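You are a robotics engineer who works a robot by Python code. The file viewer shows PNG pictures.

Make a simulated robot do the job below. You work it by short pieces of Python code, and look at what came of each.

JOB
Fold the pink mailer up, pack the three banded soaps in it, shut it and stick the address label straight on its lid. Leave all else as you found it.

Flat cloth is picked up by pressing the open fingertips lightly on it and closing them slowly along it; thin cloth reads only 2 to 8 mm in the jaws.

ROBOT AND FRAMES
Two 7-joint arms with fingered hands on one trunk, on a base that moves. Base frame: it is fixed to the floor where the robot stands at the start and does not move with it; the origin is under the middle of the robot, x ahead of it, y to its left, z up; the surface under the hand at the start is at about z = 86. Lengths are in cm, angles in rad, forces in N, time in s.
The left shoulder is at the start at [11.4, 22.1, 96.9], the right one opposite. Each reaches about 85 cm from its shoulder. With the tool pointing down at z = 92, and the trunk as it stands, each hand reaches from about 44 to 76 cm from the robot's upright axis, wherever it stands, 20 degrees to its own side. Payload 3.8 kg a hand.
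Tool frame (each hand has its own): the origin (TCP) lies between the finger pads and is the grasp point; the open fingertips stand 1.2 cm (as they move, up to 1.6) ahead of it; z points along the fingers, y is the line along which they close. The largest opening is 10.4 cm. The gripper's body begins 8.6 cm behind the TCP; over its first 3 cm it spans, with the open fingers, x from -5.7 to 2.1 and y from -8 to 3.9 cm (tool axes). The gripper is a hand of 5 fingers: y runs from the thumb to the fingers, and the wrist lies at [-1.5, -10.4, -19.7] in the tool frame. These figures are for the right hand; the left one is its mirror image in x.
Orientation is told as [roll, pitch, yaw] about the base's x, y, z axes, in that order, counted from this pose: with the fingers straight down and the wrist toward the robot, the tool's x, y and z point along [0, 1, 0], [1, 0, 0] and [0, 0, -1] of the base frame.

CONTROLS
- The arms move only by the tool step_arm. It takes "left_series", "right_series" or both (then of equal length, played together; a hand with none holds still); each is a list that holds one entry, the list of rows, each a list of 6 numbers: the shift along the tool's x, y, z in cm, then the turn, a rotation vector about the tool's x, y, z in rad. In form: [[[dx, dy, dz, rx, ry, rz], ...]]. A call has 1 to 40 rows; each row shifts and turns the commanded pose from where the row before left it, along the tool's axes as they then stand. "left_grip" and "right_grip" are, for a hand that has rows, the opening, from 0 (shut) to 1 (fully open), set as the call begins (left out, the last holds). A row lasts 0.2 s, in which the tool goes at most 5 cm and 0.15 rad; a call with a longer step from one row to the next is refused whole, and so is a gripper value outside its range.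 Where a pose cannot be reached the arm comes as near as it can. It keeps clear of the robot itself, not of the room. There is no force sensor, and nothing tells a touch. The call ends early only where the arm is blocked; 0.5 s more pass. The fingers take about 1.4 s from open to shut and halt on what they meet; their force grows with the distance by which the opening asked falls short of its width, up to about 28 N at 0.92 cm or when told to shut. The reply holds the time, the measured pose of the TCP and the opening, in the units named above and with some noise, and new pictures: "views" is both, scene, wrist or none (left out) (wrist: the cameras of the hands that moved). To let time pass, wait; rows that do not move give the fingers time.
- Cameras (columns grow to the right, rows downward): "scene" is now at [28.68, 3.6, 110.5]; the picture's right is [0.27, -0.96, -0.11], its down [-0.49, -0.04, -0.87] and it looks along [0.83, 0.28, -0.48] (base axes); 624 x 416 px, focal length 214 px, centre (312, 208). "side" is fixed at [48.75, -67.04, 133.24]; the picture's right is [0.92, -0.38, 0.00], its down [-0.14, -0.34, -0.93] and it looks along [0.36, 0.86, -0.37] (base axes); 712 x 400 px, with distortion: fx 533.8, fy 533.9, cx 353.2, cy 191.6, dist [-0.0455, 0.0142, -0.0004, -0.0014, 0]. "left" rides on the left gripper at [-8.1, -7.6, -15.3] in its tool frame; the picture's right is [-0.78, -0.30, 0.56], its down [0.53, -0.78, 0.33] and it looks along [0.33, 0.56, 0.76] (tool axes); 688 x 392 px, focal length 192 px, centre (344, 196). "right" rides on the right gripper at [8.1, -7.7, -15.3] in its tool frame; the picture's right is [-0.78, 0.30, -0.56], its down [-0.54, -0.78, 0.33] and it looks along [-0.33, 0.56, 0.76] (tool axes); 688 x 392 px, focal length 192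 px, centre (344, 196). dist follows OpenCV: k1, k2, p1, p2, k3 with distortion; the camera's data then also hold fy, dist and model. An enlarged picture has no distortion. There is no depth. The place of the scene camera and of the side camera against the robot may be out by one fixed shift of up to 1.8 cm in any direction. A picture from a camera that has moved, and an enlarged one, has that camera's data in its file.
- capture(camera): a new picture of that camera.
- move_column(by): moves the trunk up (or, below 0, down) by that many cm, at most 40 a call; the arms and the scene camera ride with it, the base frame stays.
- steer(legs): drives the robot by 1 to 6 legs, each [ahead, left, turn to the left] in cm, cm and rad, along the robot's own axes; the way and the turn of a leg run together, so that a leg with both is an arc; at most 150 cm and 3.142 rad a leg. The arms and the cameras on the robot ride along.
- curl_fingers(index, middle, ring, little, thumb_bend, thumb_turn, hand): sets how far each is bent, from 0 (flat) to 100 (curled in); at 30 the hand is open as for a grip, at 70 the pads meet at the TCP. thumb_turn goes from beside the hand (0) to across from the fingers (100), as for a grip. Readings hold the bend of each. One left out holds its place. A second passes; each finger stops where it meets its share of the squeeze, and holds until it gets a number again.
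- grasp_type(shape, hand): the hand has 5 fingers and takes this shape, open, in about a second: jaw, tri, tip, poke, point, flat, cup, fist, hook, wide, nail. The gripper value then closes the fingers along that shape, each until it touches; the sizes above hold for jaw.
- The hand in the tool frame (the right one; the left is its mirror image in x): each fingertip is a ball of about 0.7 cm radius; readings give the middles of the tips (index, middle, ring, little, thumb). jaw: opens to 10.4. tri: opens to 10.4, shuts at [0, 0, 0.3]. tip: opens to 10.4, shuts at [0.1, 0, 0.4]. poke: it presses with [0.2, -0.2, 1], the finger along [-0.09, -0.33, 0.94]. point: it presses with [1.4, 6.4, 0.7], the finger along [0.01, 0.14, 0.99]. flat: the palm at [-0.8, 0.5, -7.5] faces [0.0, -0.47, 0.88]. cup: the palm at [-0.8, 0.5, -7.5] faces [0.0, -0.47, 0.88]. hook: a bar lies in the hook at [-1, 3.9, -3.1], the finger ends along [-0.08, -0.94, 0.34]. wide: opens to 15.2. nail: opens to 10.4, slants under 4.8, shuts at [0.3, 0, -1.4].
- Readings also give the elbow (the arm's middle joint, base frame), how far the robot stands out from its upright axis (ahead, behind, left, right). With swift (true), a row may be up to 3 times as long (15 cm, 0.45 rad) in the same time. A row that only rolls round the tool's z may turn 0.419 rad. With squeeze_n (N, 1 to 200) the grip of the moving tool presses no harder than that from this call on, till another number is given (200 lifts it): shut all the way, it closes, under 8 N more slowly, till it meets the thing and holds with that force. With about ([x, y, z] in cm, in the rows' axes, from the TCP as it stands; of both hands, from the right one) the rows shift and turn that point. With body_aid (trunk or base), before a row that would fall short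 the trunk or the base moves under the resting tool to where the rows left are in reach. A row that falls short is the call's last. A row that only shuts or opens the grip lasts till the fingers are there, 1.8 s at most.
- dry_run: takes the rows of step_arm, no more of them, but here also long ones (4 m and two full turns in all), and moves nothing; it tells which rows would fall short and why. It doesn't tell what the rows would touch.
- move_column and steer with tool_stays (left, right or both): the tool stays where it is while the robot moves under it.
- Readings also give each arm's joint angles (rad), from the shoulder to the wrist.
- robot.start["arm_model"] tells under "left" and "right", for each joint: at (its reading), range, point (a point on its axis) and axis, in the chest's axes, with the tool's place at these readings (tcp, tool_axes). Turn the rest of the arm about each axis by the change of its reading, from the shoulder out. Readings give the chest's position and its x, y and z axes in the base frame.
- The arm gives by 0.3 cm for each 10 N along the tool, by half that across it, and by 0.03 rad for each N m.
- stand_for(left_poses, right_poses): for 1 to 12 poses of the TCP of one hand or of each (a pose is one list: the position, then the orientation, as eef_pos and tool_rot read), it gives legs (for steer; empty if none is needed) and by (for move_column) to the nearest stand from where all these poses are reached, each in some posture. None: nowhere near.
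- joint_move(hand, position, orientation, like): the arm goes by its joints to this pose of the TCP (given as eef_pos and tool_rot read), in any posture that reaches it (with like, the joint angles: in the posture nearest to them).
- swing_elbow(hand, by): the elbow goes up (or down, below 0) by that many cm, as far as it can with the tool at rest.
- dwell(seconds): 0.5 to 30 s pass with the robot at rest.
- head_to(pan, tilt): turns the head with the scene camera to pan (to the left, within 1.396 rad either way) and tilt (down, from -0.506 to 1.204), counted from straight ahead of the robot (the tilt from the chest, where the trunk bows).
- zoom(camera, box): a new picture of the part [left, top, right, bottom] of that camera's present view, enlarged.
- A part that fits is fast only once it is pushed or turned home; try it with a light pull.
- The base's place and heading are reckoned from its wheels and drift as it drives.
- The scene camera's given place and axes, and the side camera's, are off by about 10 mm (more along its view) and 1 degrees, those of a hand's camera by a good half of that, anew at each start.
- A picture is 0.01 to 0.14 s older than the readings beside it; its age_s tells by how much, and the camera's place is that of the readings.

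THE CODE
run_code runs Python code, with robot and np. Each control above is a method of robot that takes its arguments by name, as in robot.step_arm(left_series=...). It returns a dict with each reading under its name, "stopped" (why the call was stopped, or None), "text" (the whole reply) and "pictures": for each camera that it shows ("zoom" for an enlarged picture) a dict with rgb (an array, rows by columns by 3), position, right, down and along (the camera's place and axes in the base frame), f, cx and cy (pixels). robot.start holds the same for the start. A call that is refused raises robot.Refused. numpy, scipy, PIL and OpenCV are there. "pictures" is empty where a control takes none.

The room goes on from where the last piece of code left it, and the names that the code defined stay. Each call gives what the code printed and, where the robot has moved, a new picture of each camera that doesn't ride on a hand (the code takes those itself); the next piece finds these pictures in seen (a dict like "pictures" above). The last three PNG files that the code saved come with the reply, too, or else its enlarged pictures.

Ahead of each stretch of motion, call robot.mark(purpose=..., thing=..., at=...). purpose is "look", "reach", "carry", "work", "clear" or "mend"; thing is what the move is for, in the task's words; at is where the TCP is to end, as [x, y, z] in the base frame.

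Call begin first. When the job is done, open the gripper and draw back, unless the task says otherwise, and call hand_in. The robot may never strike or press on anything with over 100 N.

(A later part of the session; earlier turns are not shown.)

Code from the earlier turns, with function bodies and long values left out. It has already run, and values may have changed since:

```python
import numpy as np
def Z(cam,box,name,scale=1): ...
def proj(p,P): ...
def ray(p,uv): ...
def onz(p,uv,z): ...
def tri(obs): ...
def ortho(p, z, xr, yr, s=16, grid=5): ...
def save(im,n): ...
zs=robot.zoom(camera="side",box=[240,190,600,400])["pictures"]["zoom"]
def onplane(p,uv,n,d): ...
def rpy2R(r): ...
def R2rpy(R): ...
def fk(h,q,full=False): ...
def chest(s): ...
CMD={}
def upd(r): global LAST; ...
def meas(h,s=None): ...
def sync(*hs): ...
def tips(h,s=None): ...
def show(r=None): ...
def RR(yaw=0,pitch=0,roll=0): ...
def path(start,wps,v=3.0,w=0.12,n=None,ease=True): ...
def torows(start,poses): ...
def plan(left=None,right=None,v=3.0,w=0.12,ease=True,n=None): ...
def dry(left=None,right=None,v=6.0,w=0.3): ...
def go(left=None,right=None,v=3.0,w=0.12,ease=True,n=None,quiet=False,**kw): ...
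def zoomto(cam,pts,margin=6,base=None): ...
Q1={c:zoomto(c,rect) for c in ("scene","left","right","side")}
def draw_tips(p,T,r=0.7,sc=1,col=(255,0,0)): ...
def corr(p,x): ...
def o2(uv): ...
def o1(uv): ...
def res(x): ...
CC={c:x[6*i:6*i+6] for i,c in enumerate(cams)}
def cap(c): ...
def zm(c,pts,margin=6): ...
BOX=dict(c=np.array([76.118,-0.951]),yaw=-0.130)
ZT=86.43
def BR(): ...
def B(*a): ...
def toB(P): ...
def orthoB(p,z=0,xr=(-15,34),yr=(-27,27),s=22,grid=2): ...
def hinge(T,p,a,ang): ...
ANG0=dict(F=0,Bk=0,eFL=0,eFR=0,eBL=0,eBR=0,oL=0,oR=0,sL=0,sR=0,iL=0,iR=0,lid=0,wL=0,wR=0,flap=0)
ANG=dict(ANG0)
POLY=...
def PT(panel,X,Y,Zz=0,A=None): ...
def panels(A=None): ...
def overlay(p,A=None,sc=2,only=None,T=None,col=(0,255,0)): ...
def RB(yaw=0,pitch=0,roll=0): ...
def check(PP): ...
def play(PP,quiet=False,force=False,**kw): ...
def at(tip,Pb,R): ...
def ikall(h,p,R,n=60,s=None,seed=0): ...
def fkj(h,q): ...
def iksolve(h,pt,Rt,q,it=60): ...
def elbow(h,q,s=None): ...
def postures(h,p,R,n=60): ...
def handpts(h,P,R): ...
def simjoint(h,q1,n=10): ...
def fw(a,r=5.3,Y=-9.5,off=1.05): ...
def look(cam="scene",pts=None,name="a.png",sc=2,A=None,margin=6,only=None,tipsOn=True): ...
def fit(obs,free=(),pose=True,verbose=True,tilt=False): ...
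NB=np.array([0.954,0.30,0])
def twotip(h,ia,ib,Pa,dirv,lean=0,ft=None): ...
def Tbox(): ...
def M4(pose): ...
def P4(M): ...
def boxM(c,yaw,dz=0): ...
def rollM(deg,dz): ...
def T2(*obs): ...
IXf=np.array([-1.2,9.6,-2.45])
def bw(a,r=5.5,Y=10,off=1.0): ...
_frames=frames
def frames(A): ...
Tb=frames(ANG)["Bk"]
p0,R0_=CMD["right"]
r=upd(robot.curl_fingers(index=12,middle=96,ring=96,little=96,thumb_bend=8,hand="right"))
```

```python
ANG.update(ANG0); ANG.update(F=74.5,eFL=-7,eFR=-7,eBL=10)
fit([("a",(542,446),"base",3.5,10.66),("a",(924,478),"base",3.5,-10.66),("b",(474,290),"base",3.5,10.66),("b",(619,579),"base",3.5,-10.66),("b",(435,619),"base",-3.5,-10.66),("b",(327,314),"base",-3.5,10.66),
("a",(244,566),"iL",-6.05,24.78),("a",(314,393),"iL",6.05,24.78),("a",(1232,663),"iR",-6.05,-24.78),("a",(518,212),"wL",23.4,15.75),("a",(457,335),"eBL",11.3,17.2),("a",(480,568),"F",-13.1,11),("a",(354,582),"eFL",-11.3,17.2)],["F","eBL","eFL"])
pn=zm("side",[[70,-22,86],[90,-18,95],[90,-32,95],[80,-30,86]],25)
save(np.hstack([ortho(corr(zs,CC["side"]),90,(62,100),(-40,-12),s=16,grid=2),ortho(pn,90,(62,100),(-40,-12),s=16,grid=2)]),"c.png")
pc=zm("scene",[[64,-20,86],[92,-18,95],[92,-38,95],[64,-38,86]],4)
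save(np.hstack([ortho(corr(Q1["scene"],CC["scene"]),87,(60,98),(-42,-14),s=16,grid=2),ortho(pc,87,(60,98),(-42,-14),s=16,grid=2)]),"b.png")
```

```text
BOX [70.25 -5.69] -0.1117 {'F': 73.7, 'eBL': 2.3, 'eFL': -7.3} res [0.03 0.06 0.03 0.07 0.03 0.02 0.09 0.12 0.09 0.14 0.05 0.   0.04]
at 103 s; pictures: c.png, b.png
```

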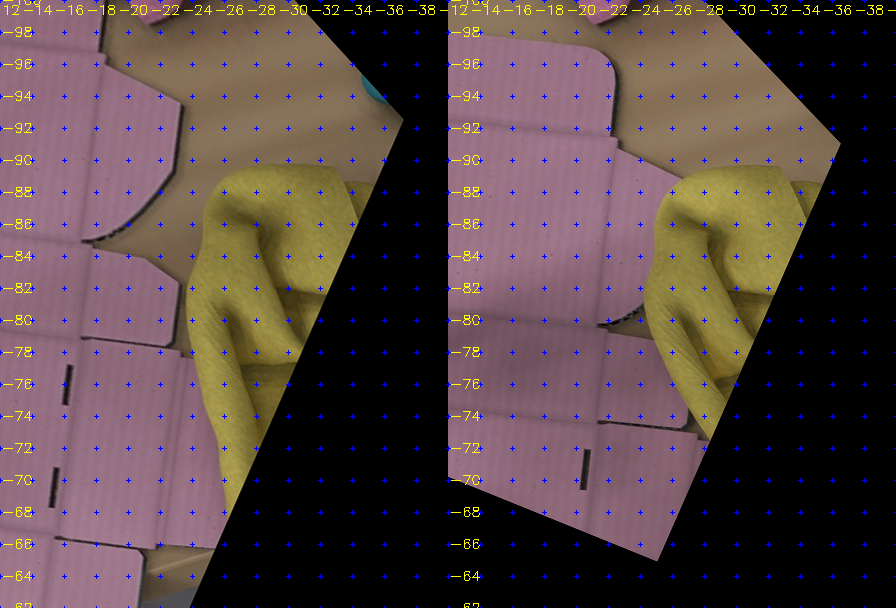

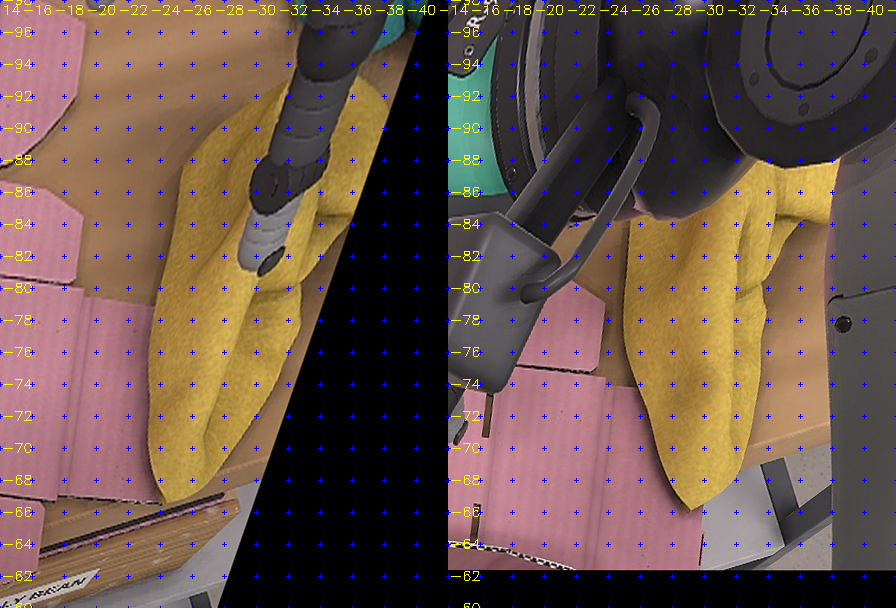

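```python
Pi,Pt=np.array([-1.5,4.5]),np.array([-5.2,-10.0]); dv=np.r_[Pt-Pi,0]
ftR=np.array([[0.87,7.7,-0.76],[0,0,0],[0,0,0],[0,0,0],[-0.5,-7.26,-0.4]])
robot.mark(purpose="mend",thing="pink mailer (drag it back, off the cloth)",at=twotip("right",0,4,(*Pi,0.1),dv,10,ftR)[0].tolist())
RLw=RR(np.radians(-88),np.radians(2))
r=go([(np.array([78.9,21.5,92.0])-RLw@IXf,RLw)],[twotip("right",0,4,(*Pi,3.0),dv,10,ftR)],v=2.5)
print(r["right_fingertips"],r["left_fingertips"],toB(tips("right")))
p=look("scene",None,"a.png")
```

```text
t 104.5 stopped: None
left [79.75, 30.98, 90.0] [0.002, 0.035, -1.537] err [-0.01 -0.24  0.11] gap 5.49 bend [0.0, 0.0, 0.0, 0.0, 100.0, 79.0] elbow [48.19, 40.98, 107.92] q [0.9, 0.71, -0.56, 1.1, 1.48, -1.61, -1.42]
right [66.85, -8.55, 88.95] [-0.174, 0.005, 1.117] err [ 0.1  -0.14  0.06] gap 14.51 bend [10.0, 91.0, 88.0, 86.0, 10.0, 100.0] elbow [36.29, -37.0, 98.38] q [0.29, 0.63, -0.48, 2.16, 0.8, -1.3, -0.41]
[[0.91, 8.53, -1.18], [-0.99, -1.75, -3.89], [-2.26, -2.17, -3.89], [-3.29, -1.92, -3.98], [-1.43, -7.33, -0.66]] [[-1.23, 9.58, -2.4], [1.1, 10.61, -1.85], [3.24, 9.73, -2.49], [5.33, 7.51, -3.59], [-0.52, 2.64, -1.57]] [[ -1.23    5.193   3.482]
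 [ -3.352  -4.948   6.531]
 [ -2.314  -5.762   6.753]
 [ -1.289  -5.86    7.019]
 [ -4.294 -10.552   3.454]]
at 105 s; pictures: scene, side, a.png
```

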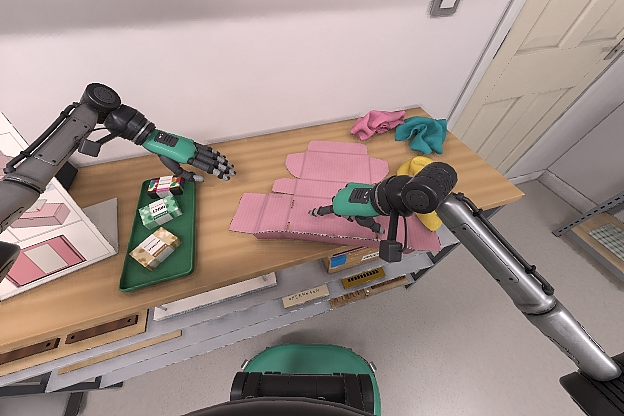

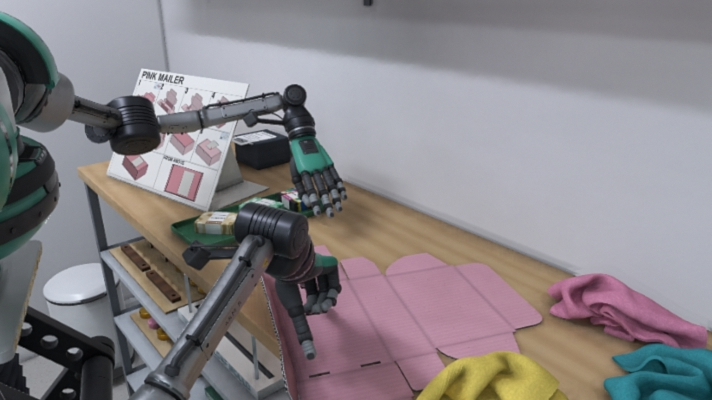

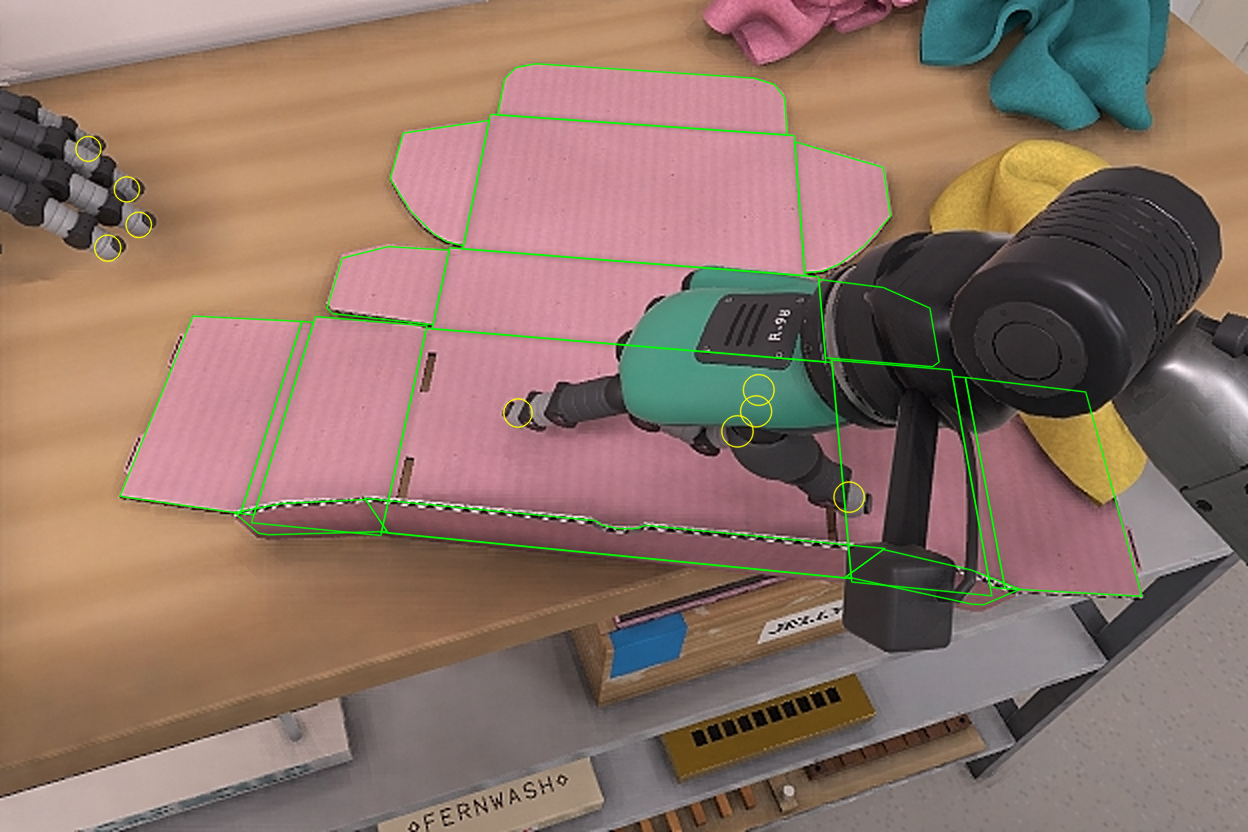

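```python
r=upd(robot.curl_fingers(middle=100,ring=100,little=100,hand="right")); print(r["right_fingertips"],r["right_bend"])
ftR=np.array(r["right_fingertips"]); dv=np.array([3.8,15.5,0])
H0=lambda z,lean=-10: twotip("right",4,0,(-5.2,-10.2,z),dv,lean,ftR)
r=go(right=[H0(1.2),H0(0.6),H0(0.15)],v=0.8,ease=False); print(r["right_fingertips"],toB(tips("right")))
GR=np.linalg.inv(Tbox())@M4(CMD["right"])
cN,yN=np.array([67.0,-0.2]),0.0
c0,y0=BOX["c"].copy(),BOX["yaw"]
r=go(right=[P4(boxM(c0+(cN-c0)*0.4,y0+(yN-y0)*0.4)@GR)],v=0.8,w=0.03); print(r["right_fingertips"])
BOX["c"],BOX["yaw"]=c0+(cN-c0)*0.4,y0+(yN-y0)*0.4
p=look("scene",None,"a.png")
```

```text
[[0.91, 8.53, -1.18], [-0.99, -1.16, -5.17], [-2.33, -1.87, -5.28], [-3.31, -1.9, -5.09], [-1.43, -7.33, -0.66]] [10.0, 97.0, 95.0, 92.0, 10.0, 100.0]
t 107.3 stopped: None
left [79.63, 31.11, 89.92] [0.002, 0.037, -1.537] err [-0.13 -0.11  0.03] gap 5.49 bend [0.0, 0.0, 0.0, 0.0, 100.0, 79.0] elbow [48.19, 40.98, 107.92] q [0.9, 0.71, -0.56, 1.1, 1.48, -1.61, -1.42]
right [66.19, -8.22, 85.87] [-0.178, 0.012, 1.071] err [-0.14 -0.01  0.24] gap 14.44 bend [9.0, 100.0, 100.0, 97.0, 15.0, 100.0] elbow [35.22, -36.78, 98.05] q [0.22, 0.62, -0.52, 2.14, 0.7, -1.23, -0.38]
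[[0.91, 8.54, -1.31], [-0.97, -0.76, -5.66], [-2.39, -1.08, -6.27], [-3.48, -1.39, -6.25], [-1.48, -7.24, -0.68]] [[ -1.556   5.381   0.466]
 [ -4.054  -3.584   5.191]
 [ -2.977  -4.359   6.047]
 [ -2.098  -5.051   6.224]
 [ -5.247 -10.159   0.458]]
t 108.8 stopped: None
left [79.65, 31.08, 89.91] [0.002, 0.037, -1.537] err [-0.11 -0.14  0.02] gap 5.49 bend [0.0, 0.0, 0.0, 0.0, 100.0, 79.0] elbow [48.19, 40.98, 107.92] q [0.9, 0.71, -0.56, 1.1, 1.48, -1.61, -1.42]
right [65.16, -6.35, 85.99] [-0.185, 0.014, 1.112] err [ 0.01 -0.17  0.36] gap 14.32 bend [11.0, 100.0, 100.0, 100.0, 14.0, 100.0] elbow [35.38, -36.18, 97.42] q [0.24, 0.59, -0.57, 2.16, 0.67, -1.25, -0.38]
[[1.01, 8.42, -1.21], [-0.97, -0.76, -5.66], [-2.4, -1.01, -6.18], [-3.65, -0.92, -6.7], [-0.97, -7.37, -0.6]]
at 109 s; pictures: scene, side, a.png
```

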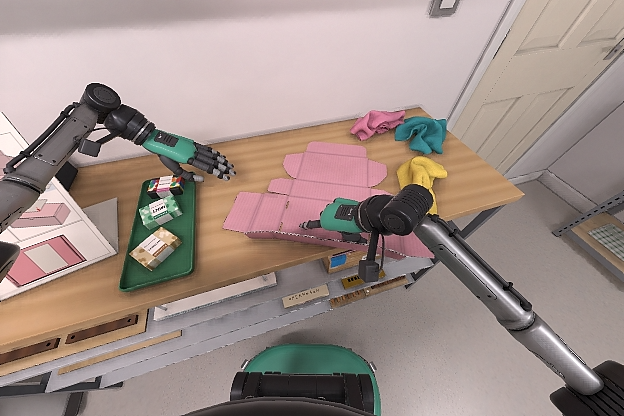

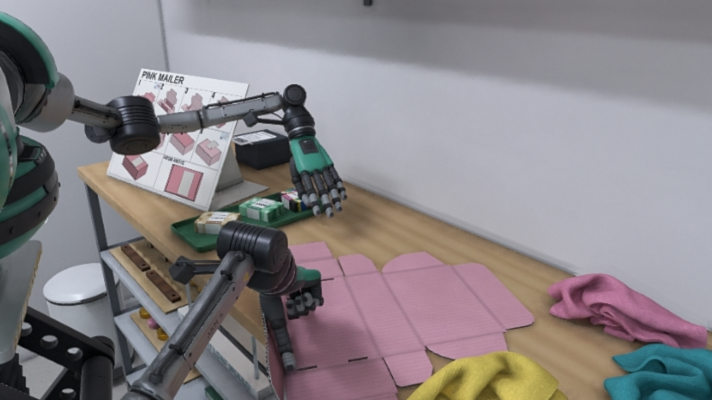

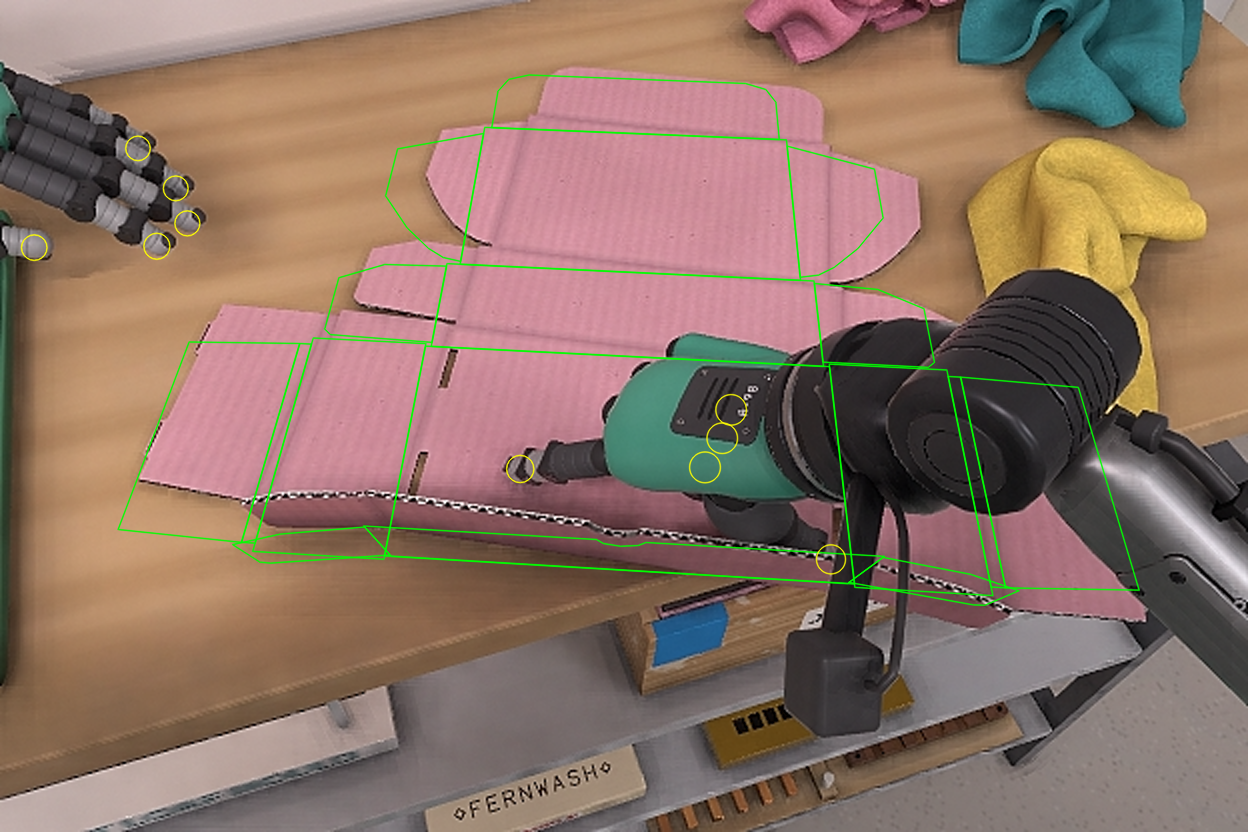

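```python
fit([("a",(449,368),"base",3.5,10.66),("a",(138,479),"iL",-6.05,24.78),("a",(222,304),"iL",6.05,24.78),("a",(1146,620),"iR",-6.05,-24.78),("a",(442,130),"wL",23.4,15.75),("a",(917,178),"wR",23.4,-15.75),("a",(368,254),"eBL",11.3,17.2),("a",(374,492),"F",-13.1,11),("a",(242,500),"eFL",-11.3,17.2)],["F","eFL"])
print(toB(tips("right")))
# bench edge and cloth, top-down
pe=zm("scene",[[50,25,86],[72,-35,86],[56,25,86],[60,-35,86]],6)
save(ortho(pe,86.15,(46,78),(-40,32),s=16,grid=2),"b.png")
p=look("side",B([[-8,0,0],[-8,-26,0],[26,-18,6],[26,0,0]]),"c.png",sc=1.6)
```

```text
BOX [69.57 -4.12] -0.155 {'F': 74.1, 'eFL': -7.3} res [0.02 0.07 0.1  0.06 0.09 0.1  0.27 0.27 0.03]
[[ -2.654   5.523   0.446]
 [ -4.304  -3.51    5.312]
 [ -3.126  -4.13    6.09 ]
 [ -2.014  -4.373   6.829]
 [ -5.414 -10.162   0.431]]
at 109 s; pictures: b.png, c.png
```

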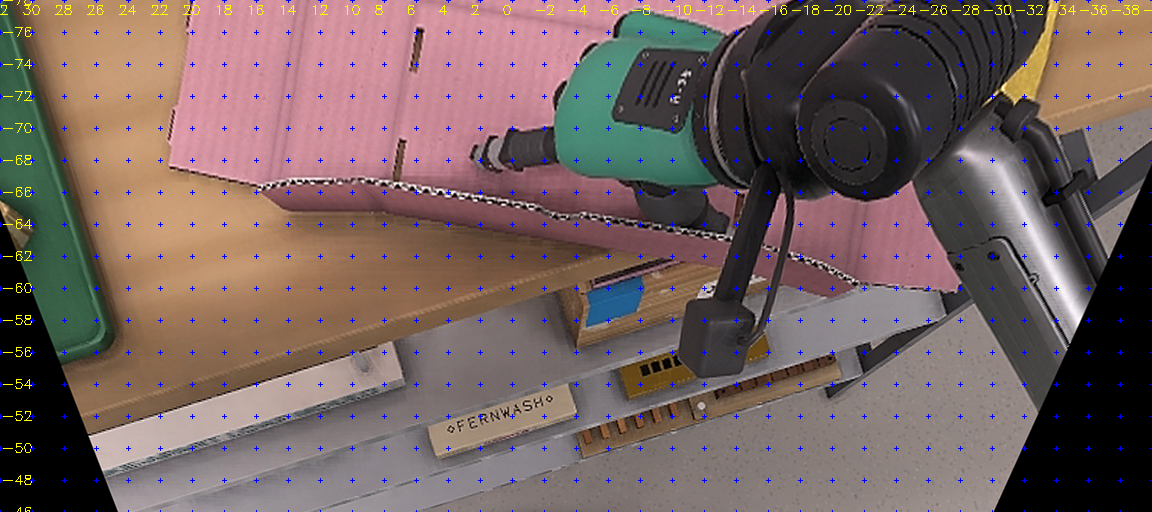

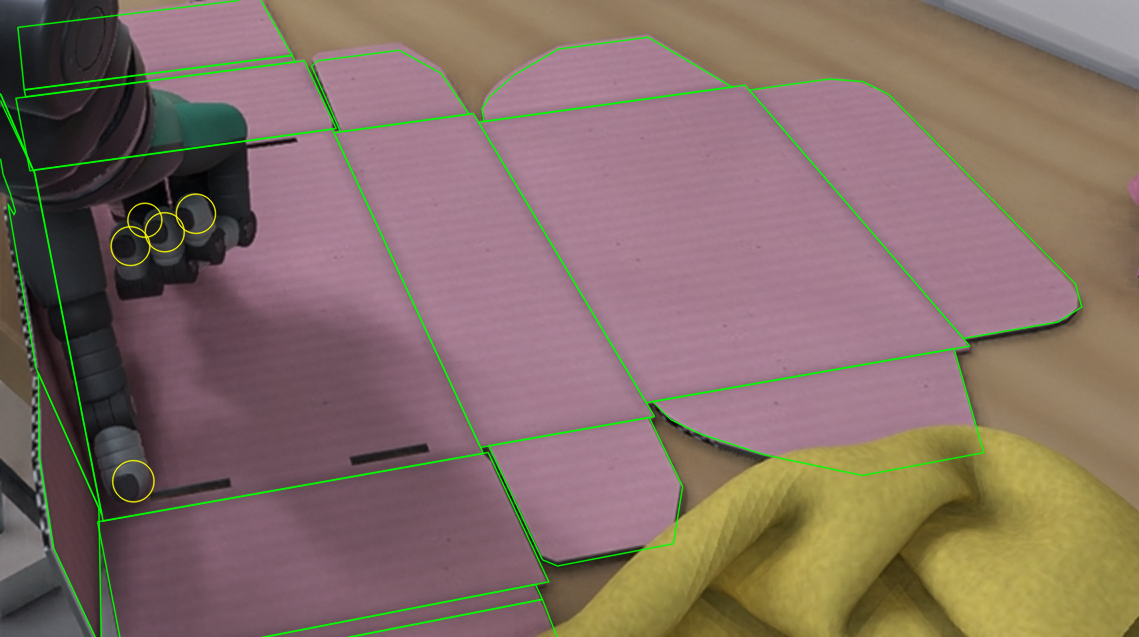

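```python
VB=np.array([-0.30,0.954,0]); EP=NB*57.9+np.array([0,0,86.15])
def saw(a): return hinge(np.eye(4),EP,VB,-a)
HR=M4(CMD["right"])
RL=RB(-80,2)
robot.mark(purpose="work",thing="rock the pink mailer up to get under its back wall",at=P4(saw(18)@HR)[0].tolist())
r=go([at(IXf,(11,20.5,4),RL)],[P4(saw(a)@HR) for a in (6,12,18)],v=2,w=0.045)
print(r["right_fingertips"])
p=look("scene",B([[-14,26,0],[-14,-26,0],[32,10,12],[32,-10,8]]),"a.png",only=[])
p=look("left",B([[6,18,0],[26,18,9],[6,5,8],[26,5,0]]),"b.png",only=[],sc=1.6)
```

```text
t 111.8 stopped: None
left [84.6, 24.1, 88.25] [-0.002, 0.036, -1.554] err [-0.02 -0.04 -0.07] gap 5.49 bend [0.0, 0.0, 0.0, 0.0, 100.0, 79.0] elbow [53.1, 34.29, 109.1] q [1.08, 0.45, -0.64, 0.78, 1.38, -1.55, -1.47]
right [65.02, -6.24, 86.73] [-0.413, -0.196, 1.133] err [-0.17 -0.07  0.33] gap 14.27 bend [15.0, 100.0, 100.0, 100.0, 4.0, 100.0] elbow [29.57, -38.24, 97.88] q [-0.01, 0.68, -0.51, 2.29, 0.47, -0.88, -0.42]
[[0.99, 8.19, -0.96], [-0.97, -0.76, -5.66], [-2.4, -1.01, -6.18], [-3.65, -0.92, -6.7], [-1.08, -7.55, -0.7]]
at 112 s; pictures: scene, side, a.png, b.png
```

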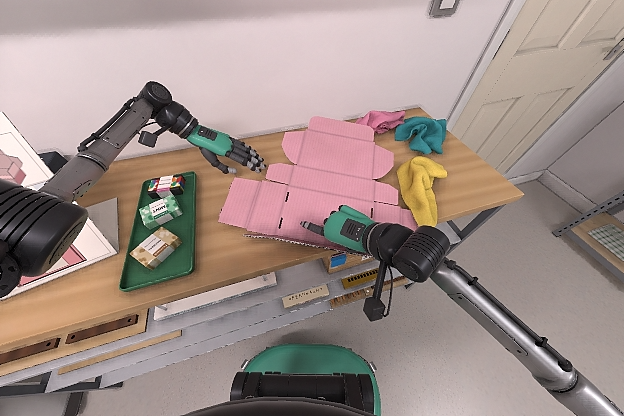

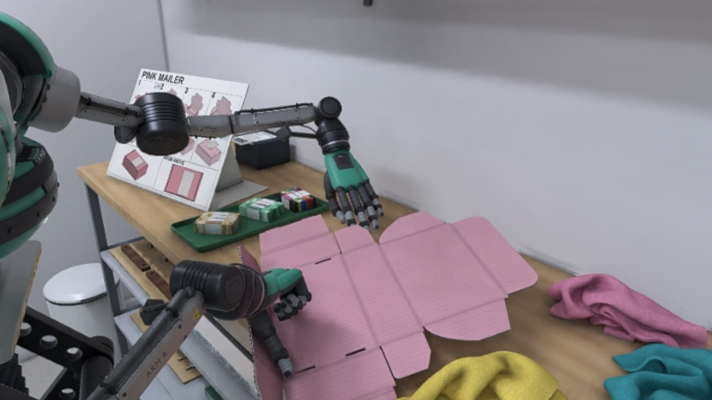

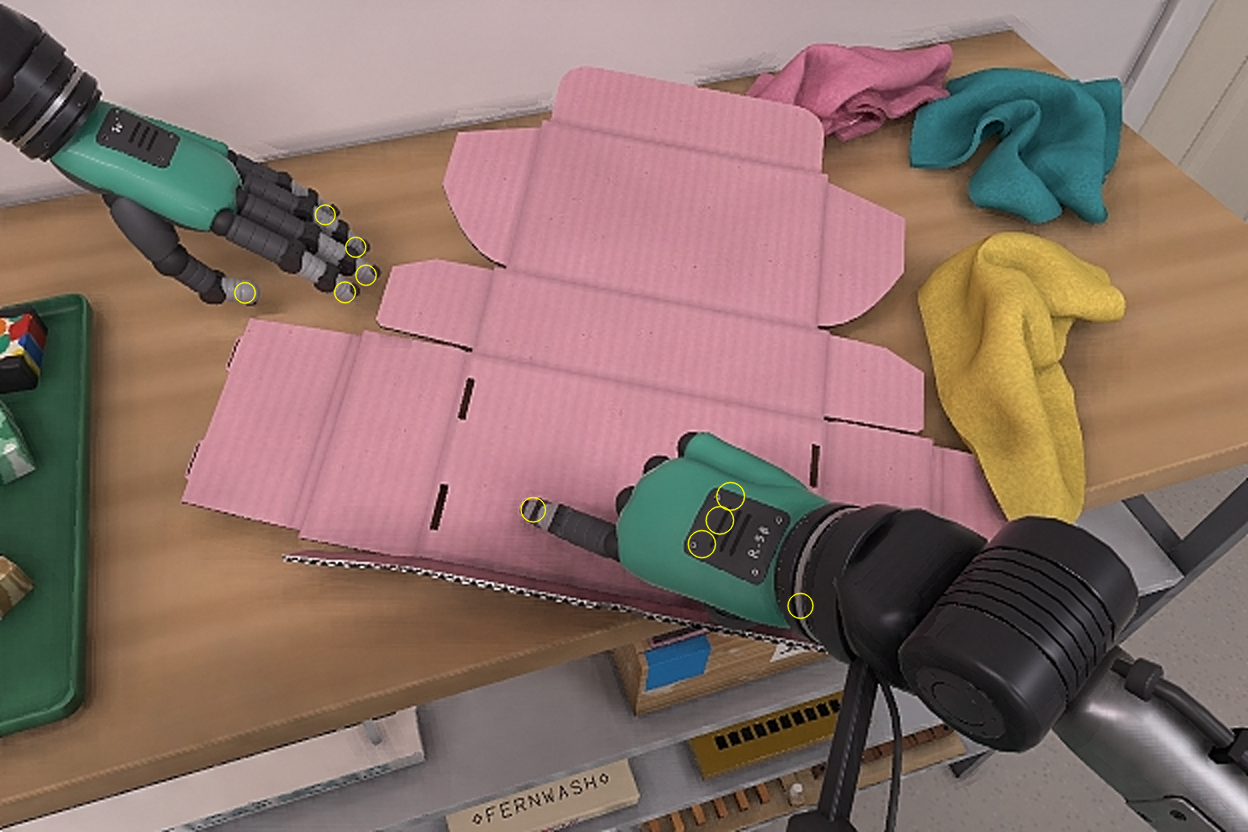

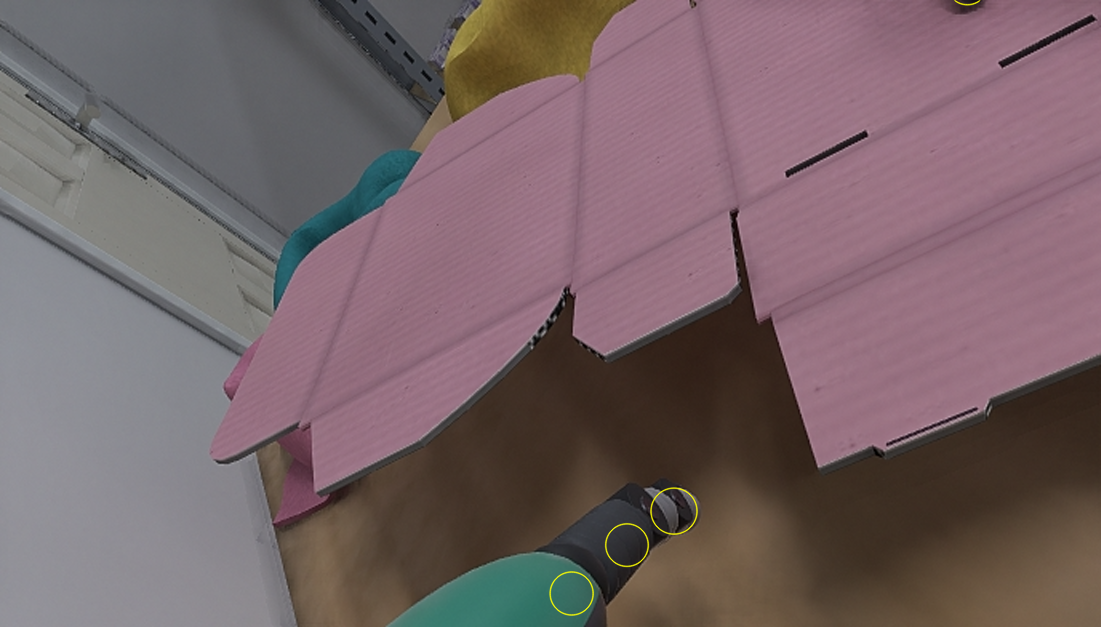

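```python
FLAT=dict(BOX)
ANG.update(roll=8,pitch=16,dz=0.4)
fit([("a",(466,399),"base",3.5,10.66),("a",(439,506),"base",-3.5,10.66),("a",(815,465),"base",3.5,-10.66),("a",(182,501),"iL",-6.05,24.78),("a",(250,319),"iL",6.05,24.78),("a",(458,133),"wL",23.4,15.75),("a",(904,217),"wR",23.4,-15.75),("a",(394,267),"eBL",11.3,17.2),("a",(922,372),"eBR",11.3,-17.2),
("b",(826,153),"base",3.5,10.66),("b",(1047,41),"base",-3.5,10.66),("b",(819,468),"iL",6.05,24.78),("b",(606,357),"eBL",11.3,17.2),("b",(316,491),"wL",23.4,15.75)],["roll","pitch","dz","Bk","eBL"])
print(FLAT, PT("Bk",12.2,10),PT("eBL",11.3,17.2),PT("Bk",6.62,10))
```

```text
BOX [69.33 -4.24] -0.179 {'roll': 6.3, 'pitch': 12.9, 'dz': 0.5, 'Bk': -0.0, 'eBL': 4.6} res [0.01 0.04 0.04 0.08 0.08 0.12 0.03 0.18 0.08 0.13 0.2  0.1  0.06 0.08]
{'c': array([69.575, -4.117]), 'yaw': np.float64(-0.15502506865800716)} [11.482  9.939  5.738] [10.318 17.021  6.789] [6.041 9.939 4.498]
at 112 s; pictures: none, as the robot has not moved
```

```python
BOX.update(FLAT); ANG.update(roll=0,pitch=0,dz=0,Bk=0)
robot.mark(purpose="reach",thing="back wall of the pink mailer",at=at(IXf,bw(46),RL)[0].tolist())
r=go([at(IXf,(11.4,18.5,2.6),RL),at(IXf,(11.4,10,2.45),RL)],v=1.5,quiet=True)
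robot.mark(purpose="work",thing="fold up the back wall of the pink mailer",at=at(IXf,bw(135),RL)[0].tolist())
r=go([at(IXf,bw(46,5.5,9.8),RB(-83,2))],[P4(saw(a)@HR) for a in (12,6,0)],v=1,w=0.04)
print(r["left_fingertips"],r["right_fingertips"])
ANG["Bk"]=46
p=look("scene",B([[-14,26,0],[-14,-26,0],[26,10,20],[26,-10,20]]),"a.png")
p=look("side",B([[-8,20,6],[-8,-20,0],[26,10,20],[26,-10,20]]),"b.png",sc=1.6)
```

```text
t 116.5 stopped: None
left [83.73, 13.54, 87.24] [-0.001, 0.044, -1.602] err [ 0.1   0.06 -0.34] gap 5.7 bend [0.0, 0.0, 0.0, 0.0, 100.0, 79.0] elbow [53.58, 30.76, 107.61] q [1.04, 0.33, -0.72, 0.9, 1.34, -1.47, -1.32]
right [65.09, -5.99, 86.29] [-0.18, -0.035, 1.112] err [-0.06  0.19  0.66] gap 14.48 bend [14.0, 100.0, 100.0, 100.0, 4.0, 100.0] elbow [34.75, -36.52, 97.62] q [0.22, 0.61, -0.55, 2.17, 0.7, -1.2, -0.38]
[[-1.07, 9.8, -2.71], [1.1, 10.61, -1.85], [3.28, 9.98, -2.84], [5.33, 7.51, -3.59], [-0.52, 2.64, -1.57]] [[0.71, 8.26, -1.14], [-0.97, -0.76, -5.66], [-2.4, -1.01, -6.18], [-3.65, -0.92, -6.7], [-0.88, -7.64, -0.81]]
at 117 s; pictures: scene, side, a.png, b.png
```

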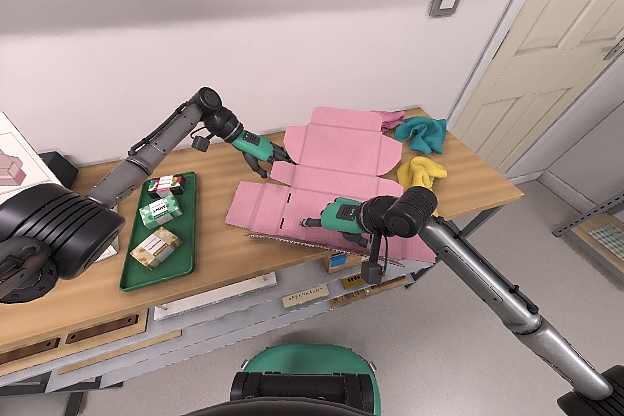

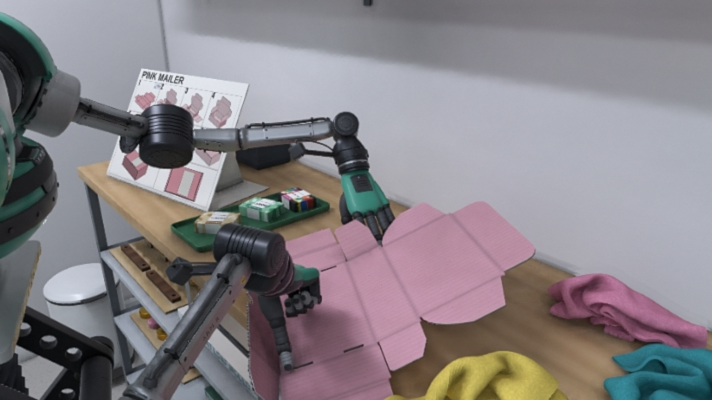

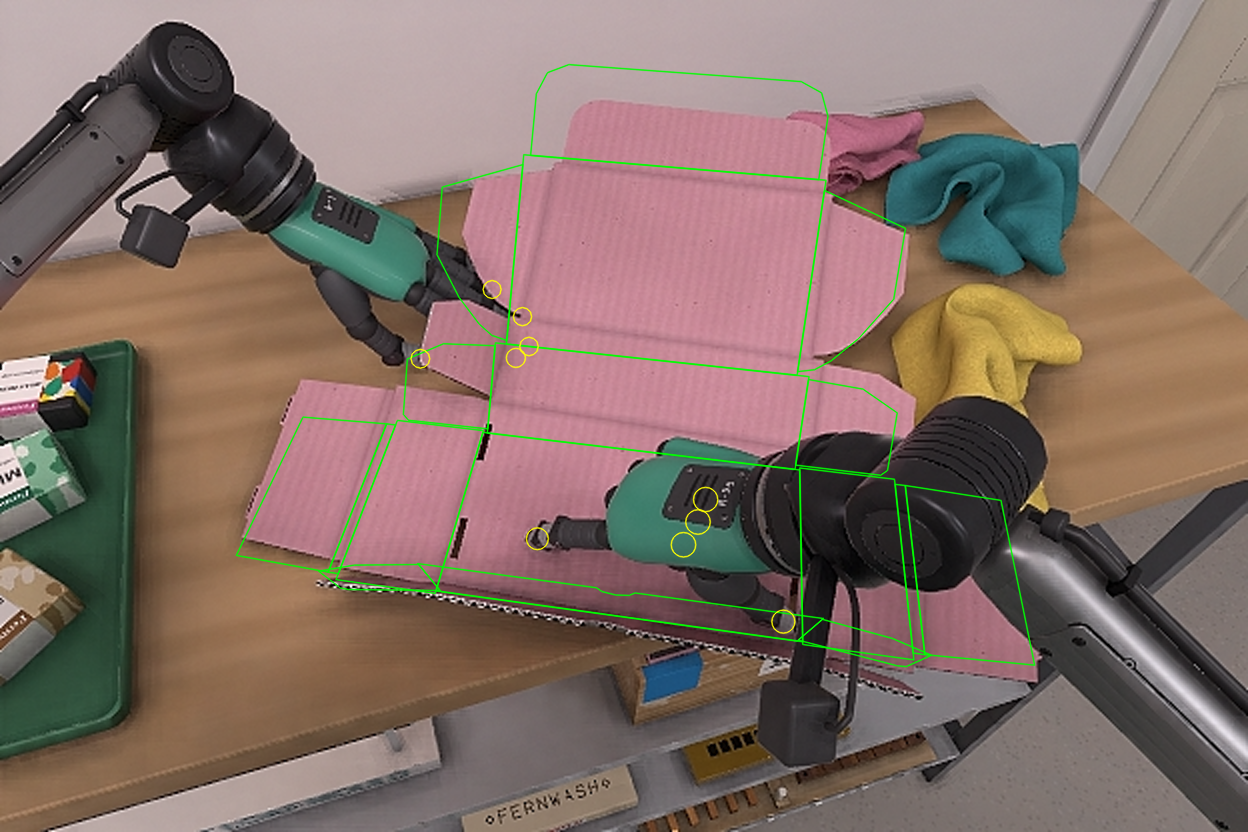

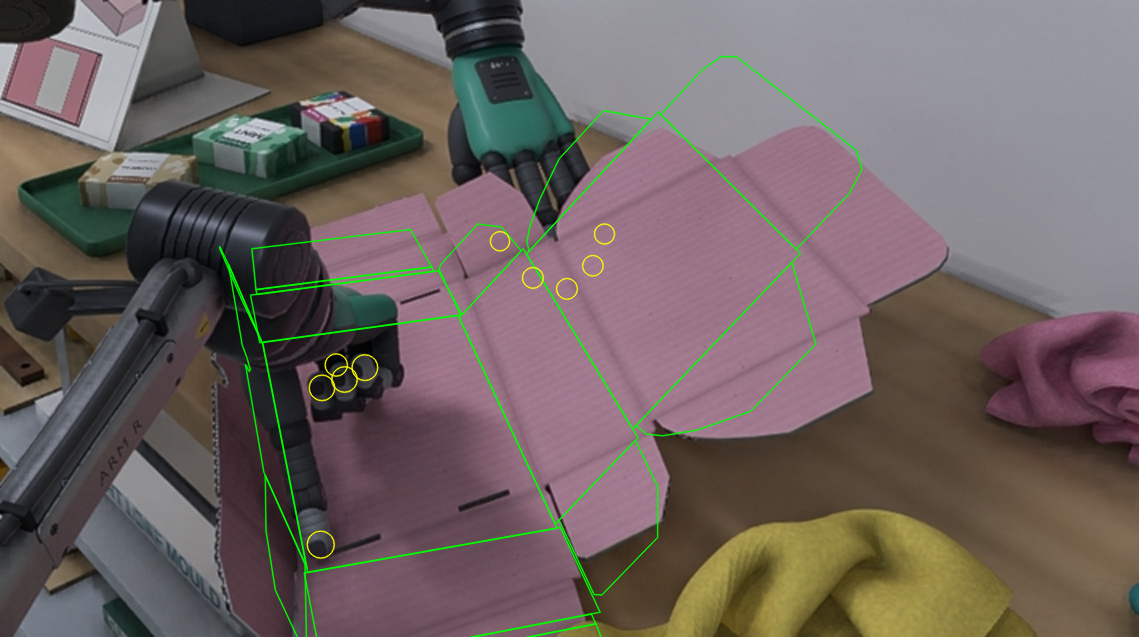

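```python
ANG.update(roll=2,pitch=9,dz=0.2,Bk=20,eBL=20,F=70)
fit([("a",(484,442),"base",3.5,10.66),("a",(459,538),"base",-3.5,10.66),("a",(242,541),"iL",-6.05,24.78),("a",(301,380),"iL",6.05,24.78),("a",(1036,680),"iR",-6.05,-24.78),("a",(475,182),"wL",23.4,15.75),("a",(909,232),"wR",23.4,-15.75),("a",(433,303),"eBL",11.3,17.2),("a",(318,583),"eFL",-11.3,17.2),("a",(921,694),"eFR",-11.3,-17.2),
("b",(420,296),"base",3.5,10.66),("b",(484,501),"base",3.5,-10.66),("b",(424,194),"iL",6.05,24.78),("b",(484,173),"eBL",11.3,17.2),("b",(871,390),"wR",23.4,-15.75),("b",(867,312),"lid",26,-10.2),("b",(662,521),"eBR",11.3,-17.2)],["roll","pitch","dz","Bk","eBL","lid","F","eFL","eFR"])
def inP(panel,P): return (np.linalg.inv(frames(ANG)[panel])@np.r_[toB(P),1])[:3].round(2)
print("L index in wall",inP("Bk",tips("left")[0]),"R index",inP("base",tips("right")[0]),"R thumb",inP("base",tips("right")[4]))
print([ (B(PT("base",*c))[2]-ZT).round(2) for c in POLY["base"]])
```

```text
BOX [69.64 -4.33] -0.2023 {'roll': 0.2, 'pitch': 13.6, 'dz': -0.1, 'Bk': 10.4, 'eBL': 47.6, 'lid': -0.2, 'F': 83.1, 'eFL': -17.7, 'eFR': -17.1} res [0.07 0.01 0.21 0.1  0.09 0.1  0.19 0.09 0.   0.   0.13 0.07 0.21 0.29 0.09 0.19 0.02]
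L index in wall [10.84 10.39 -1.85] R index [-2.73  5.64  0.31] R thumb [ -5.26 -10.14   0.35]
[np.float64(-0.12), np.float64(-0.06), np.float64(3.06), np.float64(3.0)]
at 117 s; pictures: none, as the robot has not moved
```

```python
p=look("left",B([[4,18,0],[16,18,10],[4,6,8],[16,6,0]]),"a.png",only=["Bk","eBL"],sc=1.8,margin=15)
p=look("side",B([[4,18,2],[16,18,10],[4,6,8],[16,6,4]]),"b.png",only=["Bk","eBL"],sc=1.6,margin=10)
p=look("scene",B([[4,20,2],[16,20,10],[4,6,8],[16,6,4]]),"c.png",only=["Bk","eBL"],sc=1.8,margin=6)
```

```text
at 117 s; pictures: a.png, b.png, c.png
```

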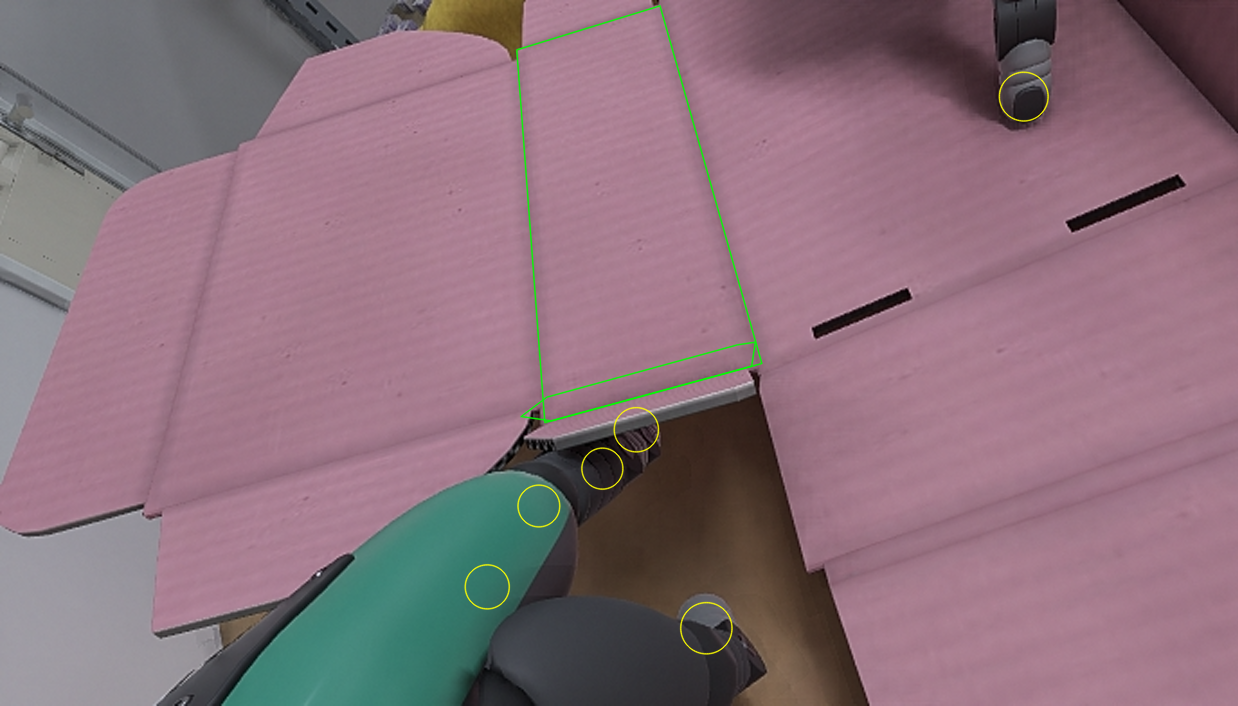

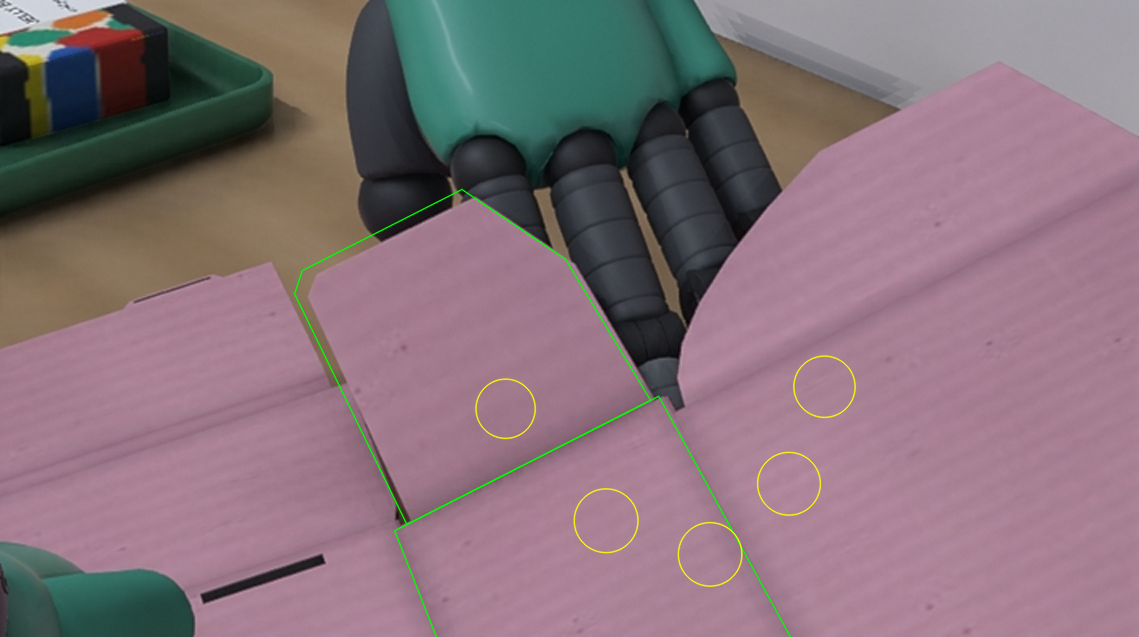

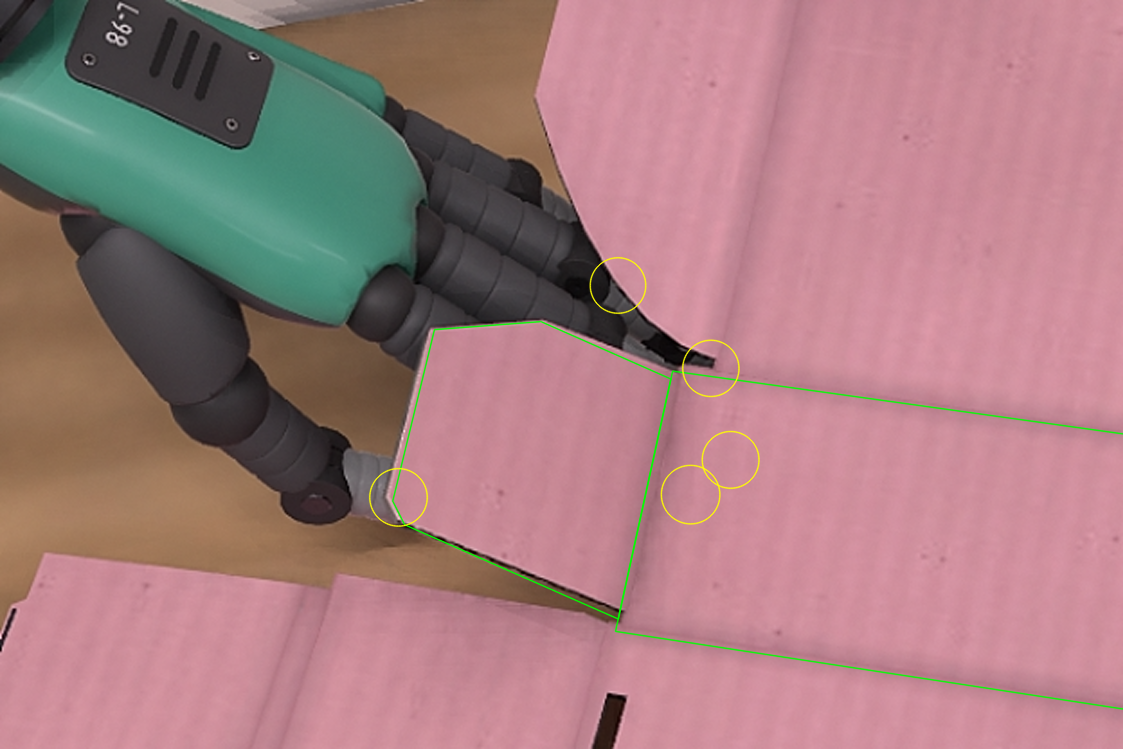

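```python
W=[at(IXf,(10.7,9.8,5.0),RB(-82,2)),at(IXf,(9.9,9.5,5.9),RB(-85,2)),at(IXf,(8.8,9.3,6.0),RB(-88,2))]
r=go(W,v=0.8); print(r["left_fingertips"],r["right_fingertips"])
A=dict(pitch=5,Bk=70,eBL=20)
p=look("scene",B([[-14,26,0],[-14,-26,0],[20,10,26],[20,-10,26]]),"a.png",A=A)
p=look("side",B([[-8,20,6],[-8,-20,0],[20,10,26],[20,-10,26]]),"b.png",sc=1.6,A=A)
```

```text
t 119.0 stopped: None
left [83.09, 12.61, 90.11] [-0.002, 0.04, -1.72] err [ 0.16  0.26 -0.21] gap 5.27 bend [2.0, 0.0, 0.0, 0.0, 100.0, 79.0] elbow [54.45, 30.1, 108.9] q [1.09, 0.31, -0.72, 0.91, 1.36, -1.57, -1.37]
right [64.99, -5.99, 86.67] [-0.18, -0.035, 1.109] err [-0.16  0.19  1.04] gap 14.76 bend [11.0, 100.0, 100.0, 100.0, 2.0, 100.0] elbow [34.75, -36.52, 97.62] q [0.22, 0.61, -0.55, 2.18, 0.7, -1.2, -0.37]
[[-0.79, 9.37, -2.18], [1.1, 10.61, -1.85], [3.34, 9.8, -2.47], [5.33, 7.51, -3.59], [-0.52, 2.64, -1.57]] [[0.66, 8.5, -1.33], [-0.97, -0.76, -5.66], [-2.4, -1.01, -6.18], [-3.65, -0.92, -6.7], [-0.68, -7.72, -0.76]]
at 120 s; pictures: scene, side, a.png, b.png
```

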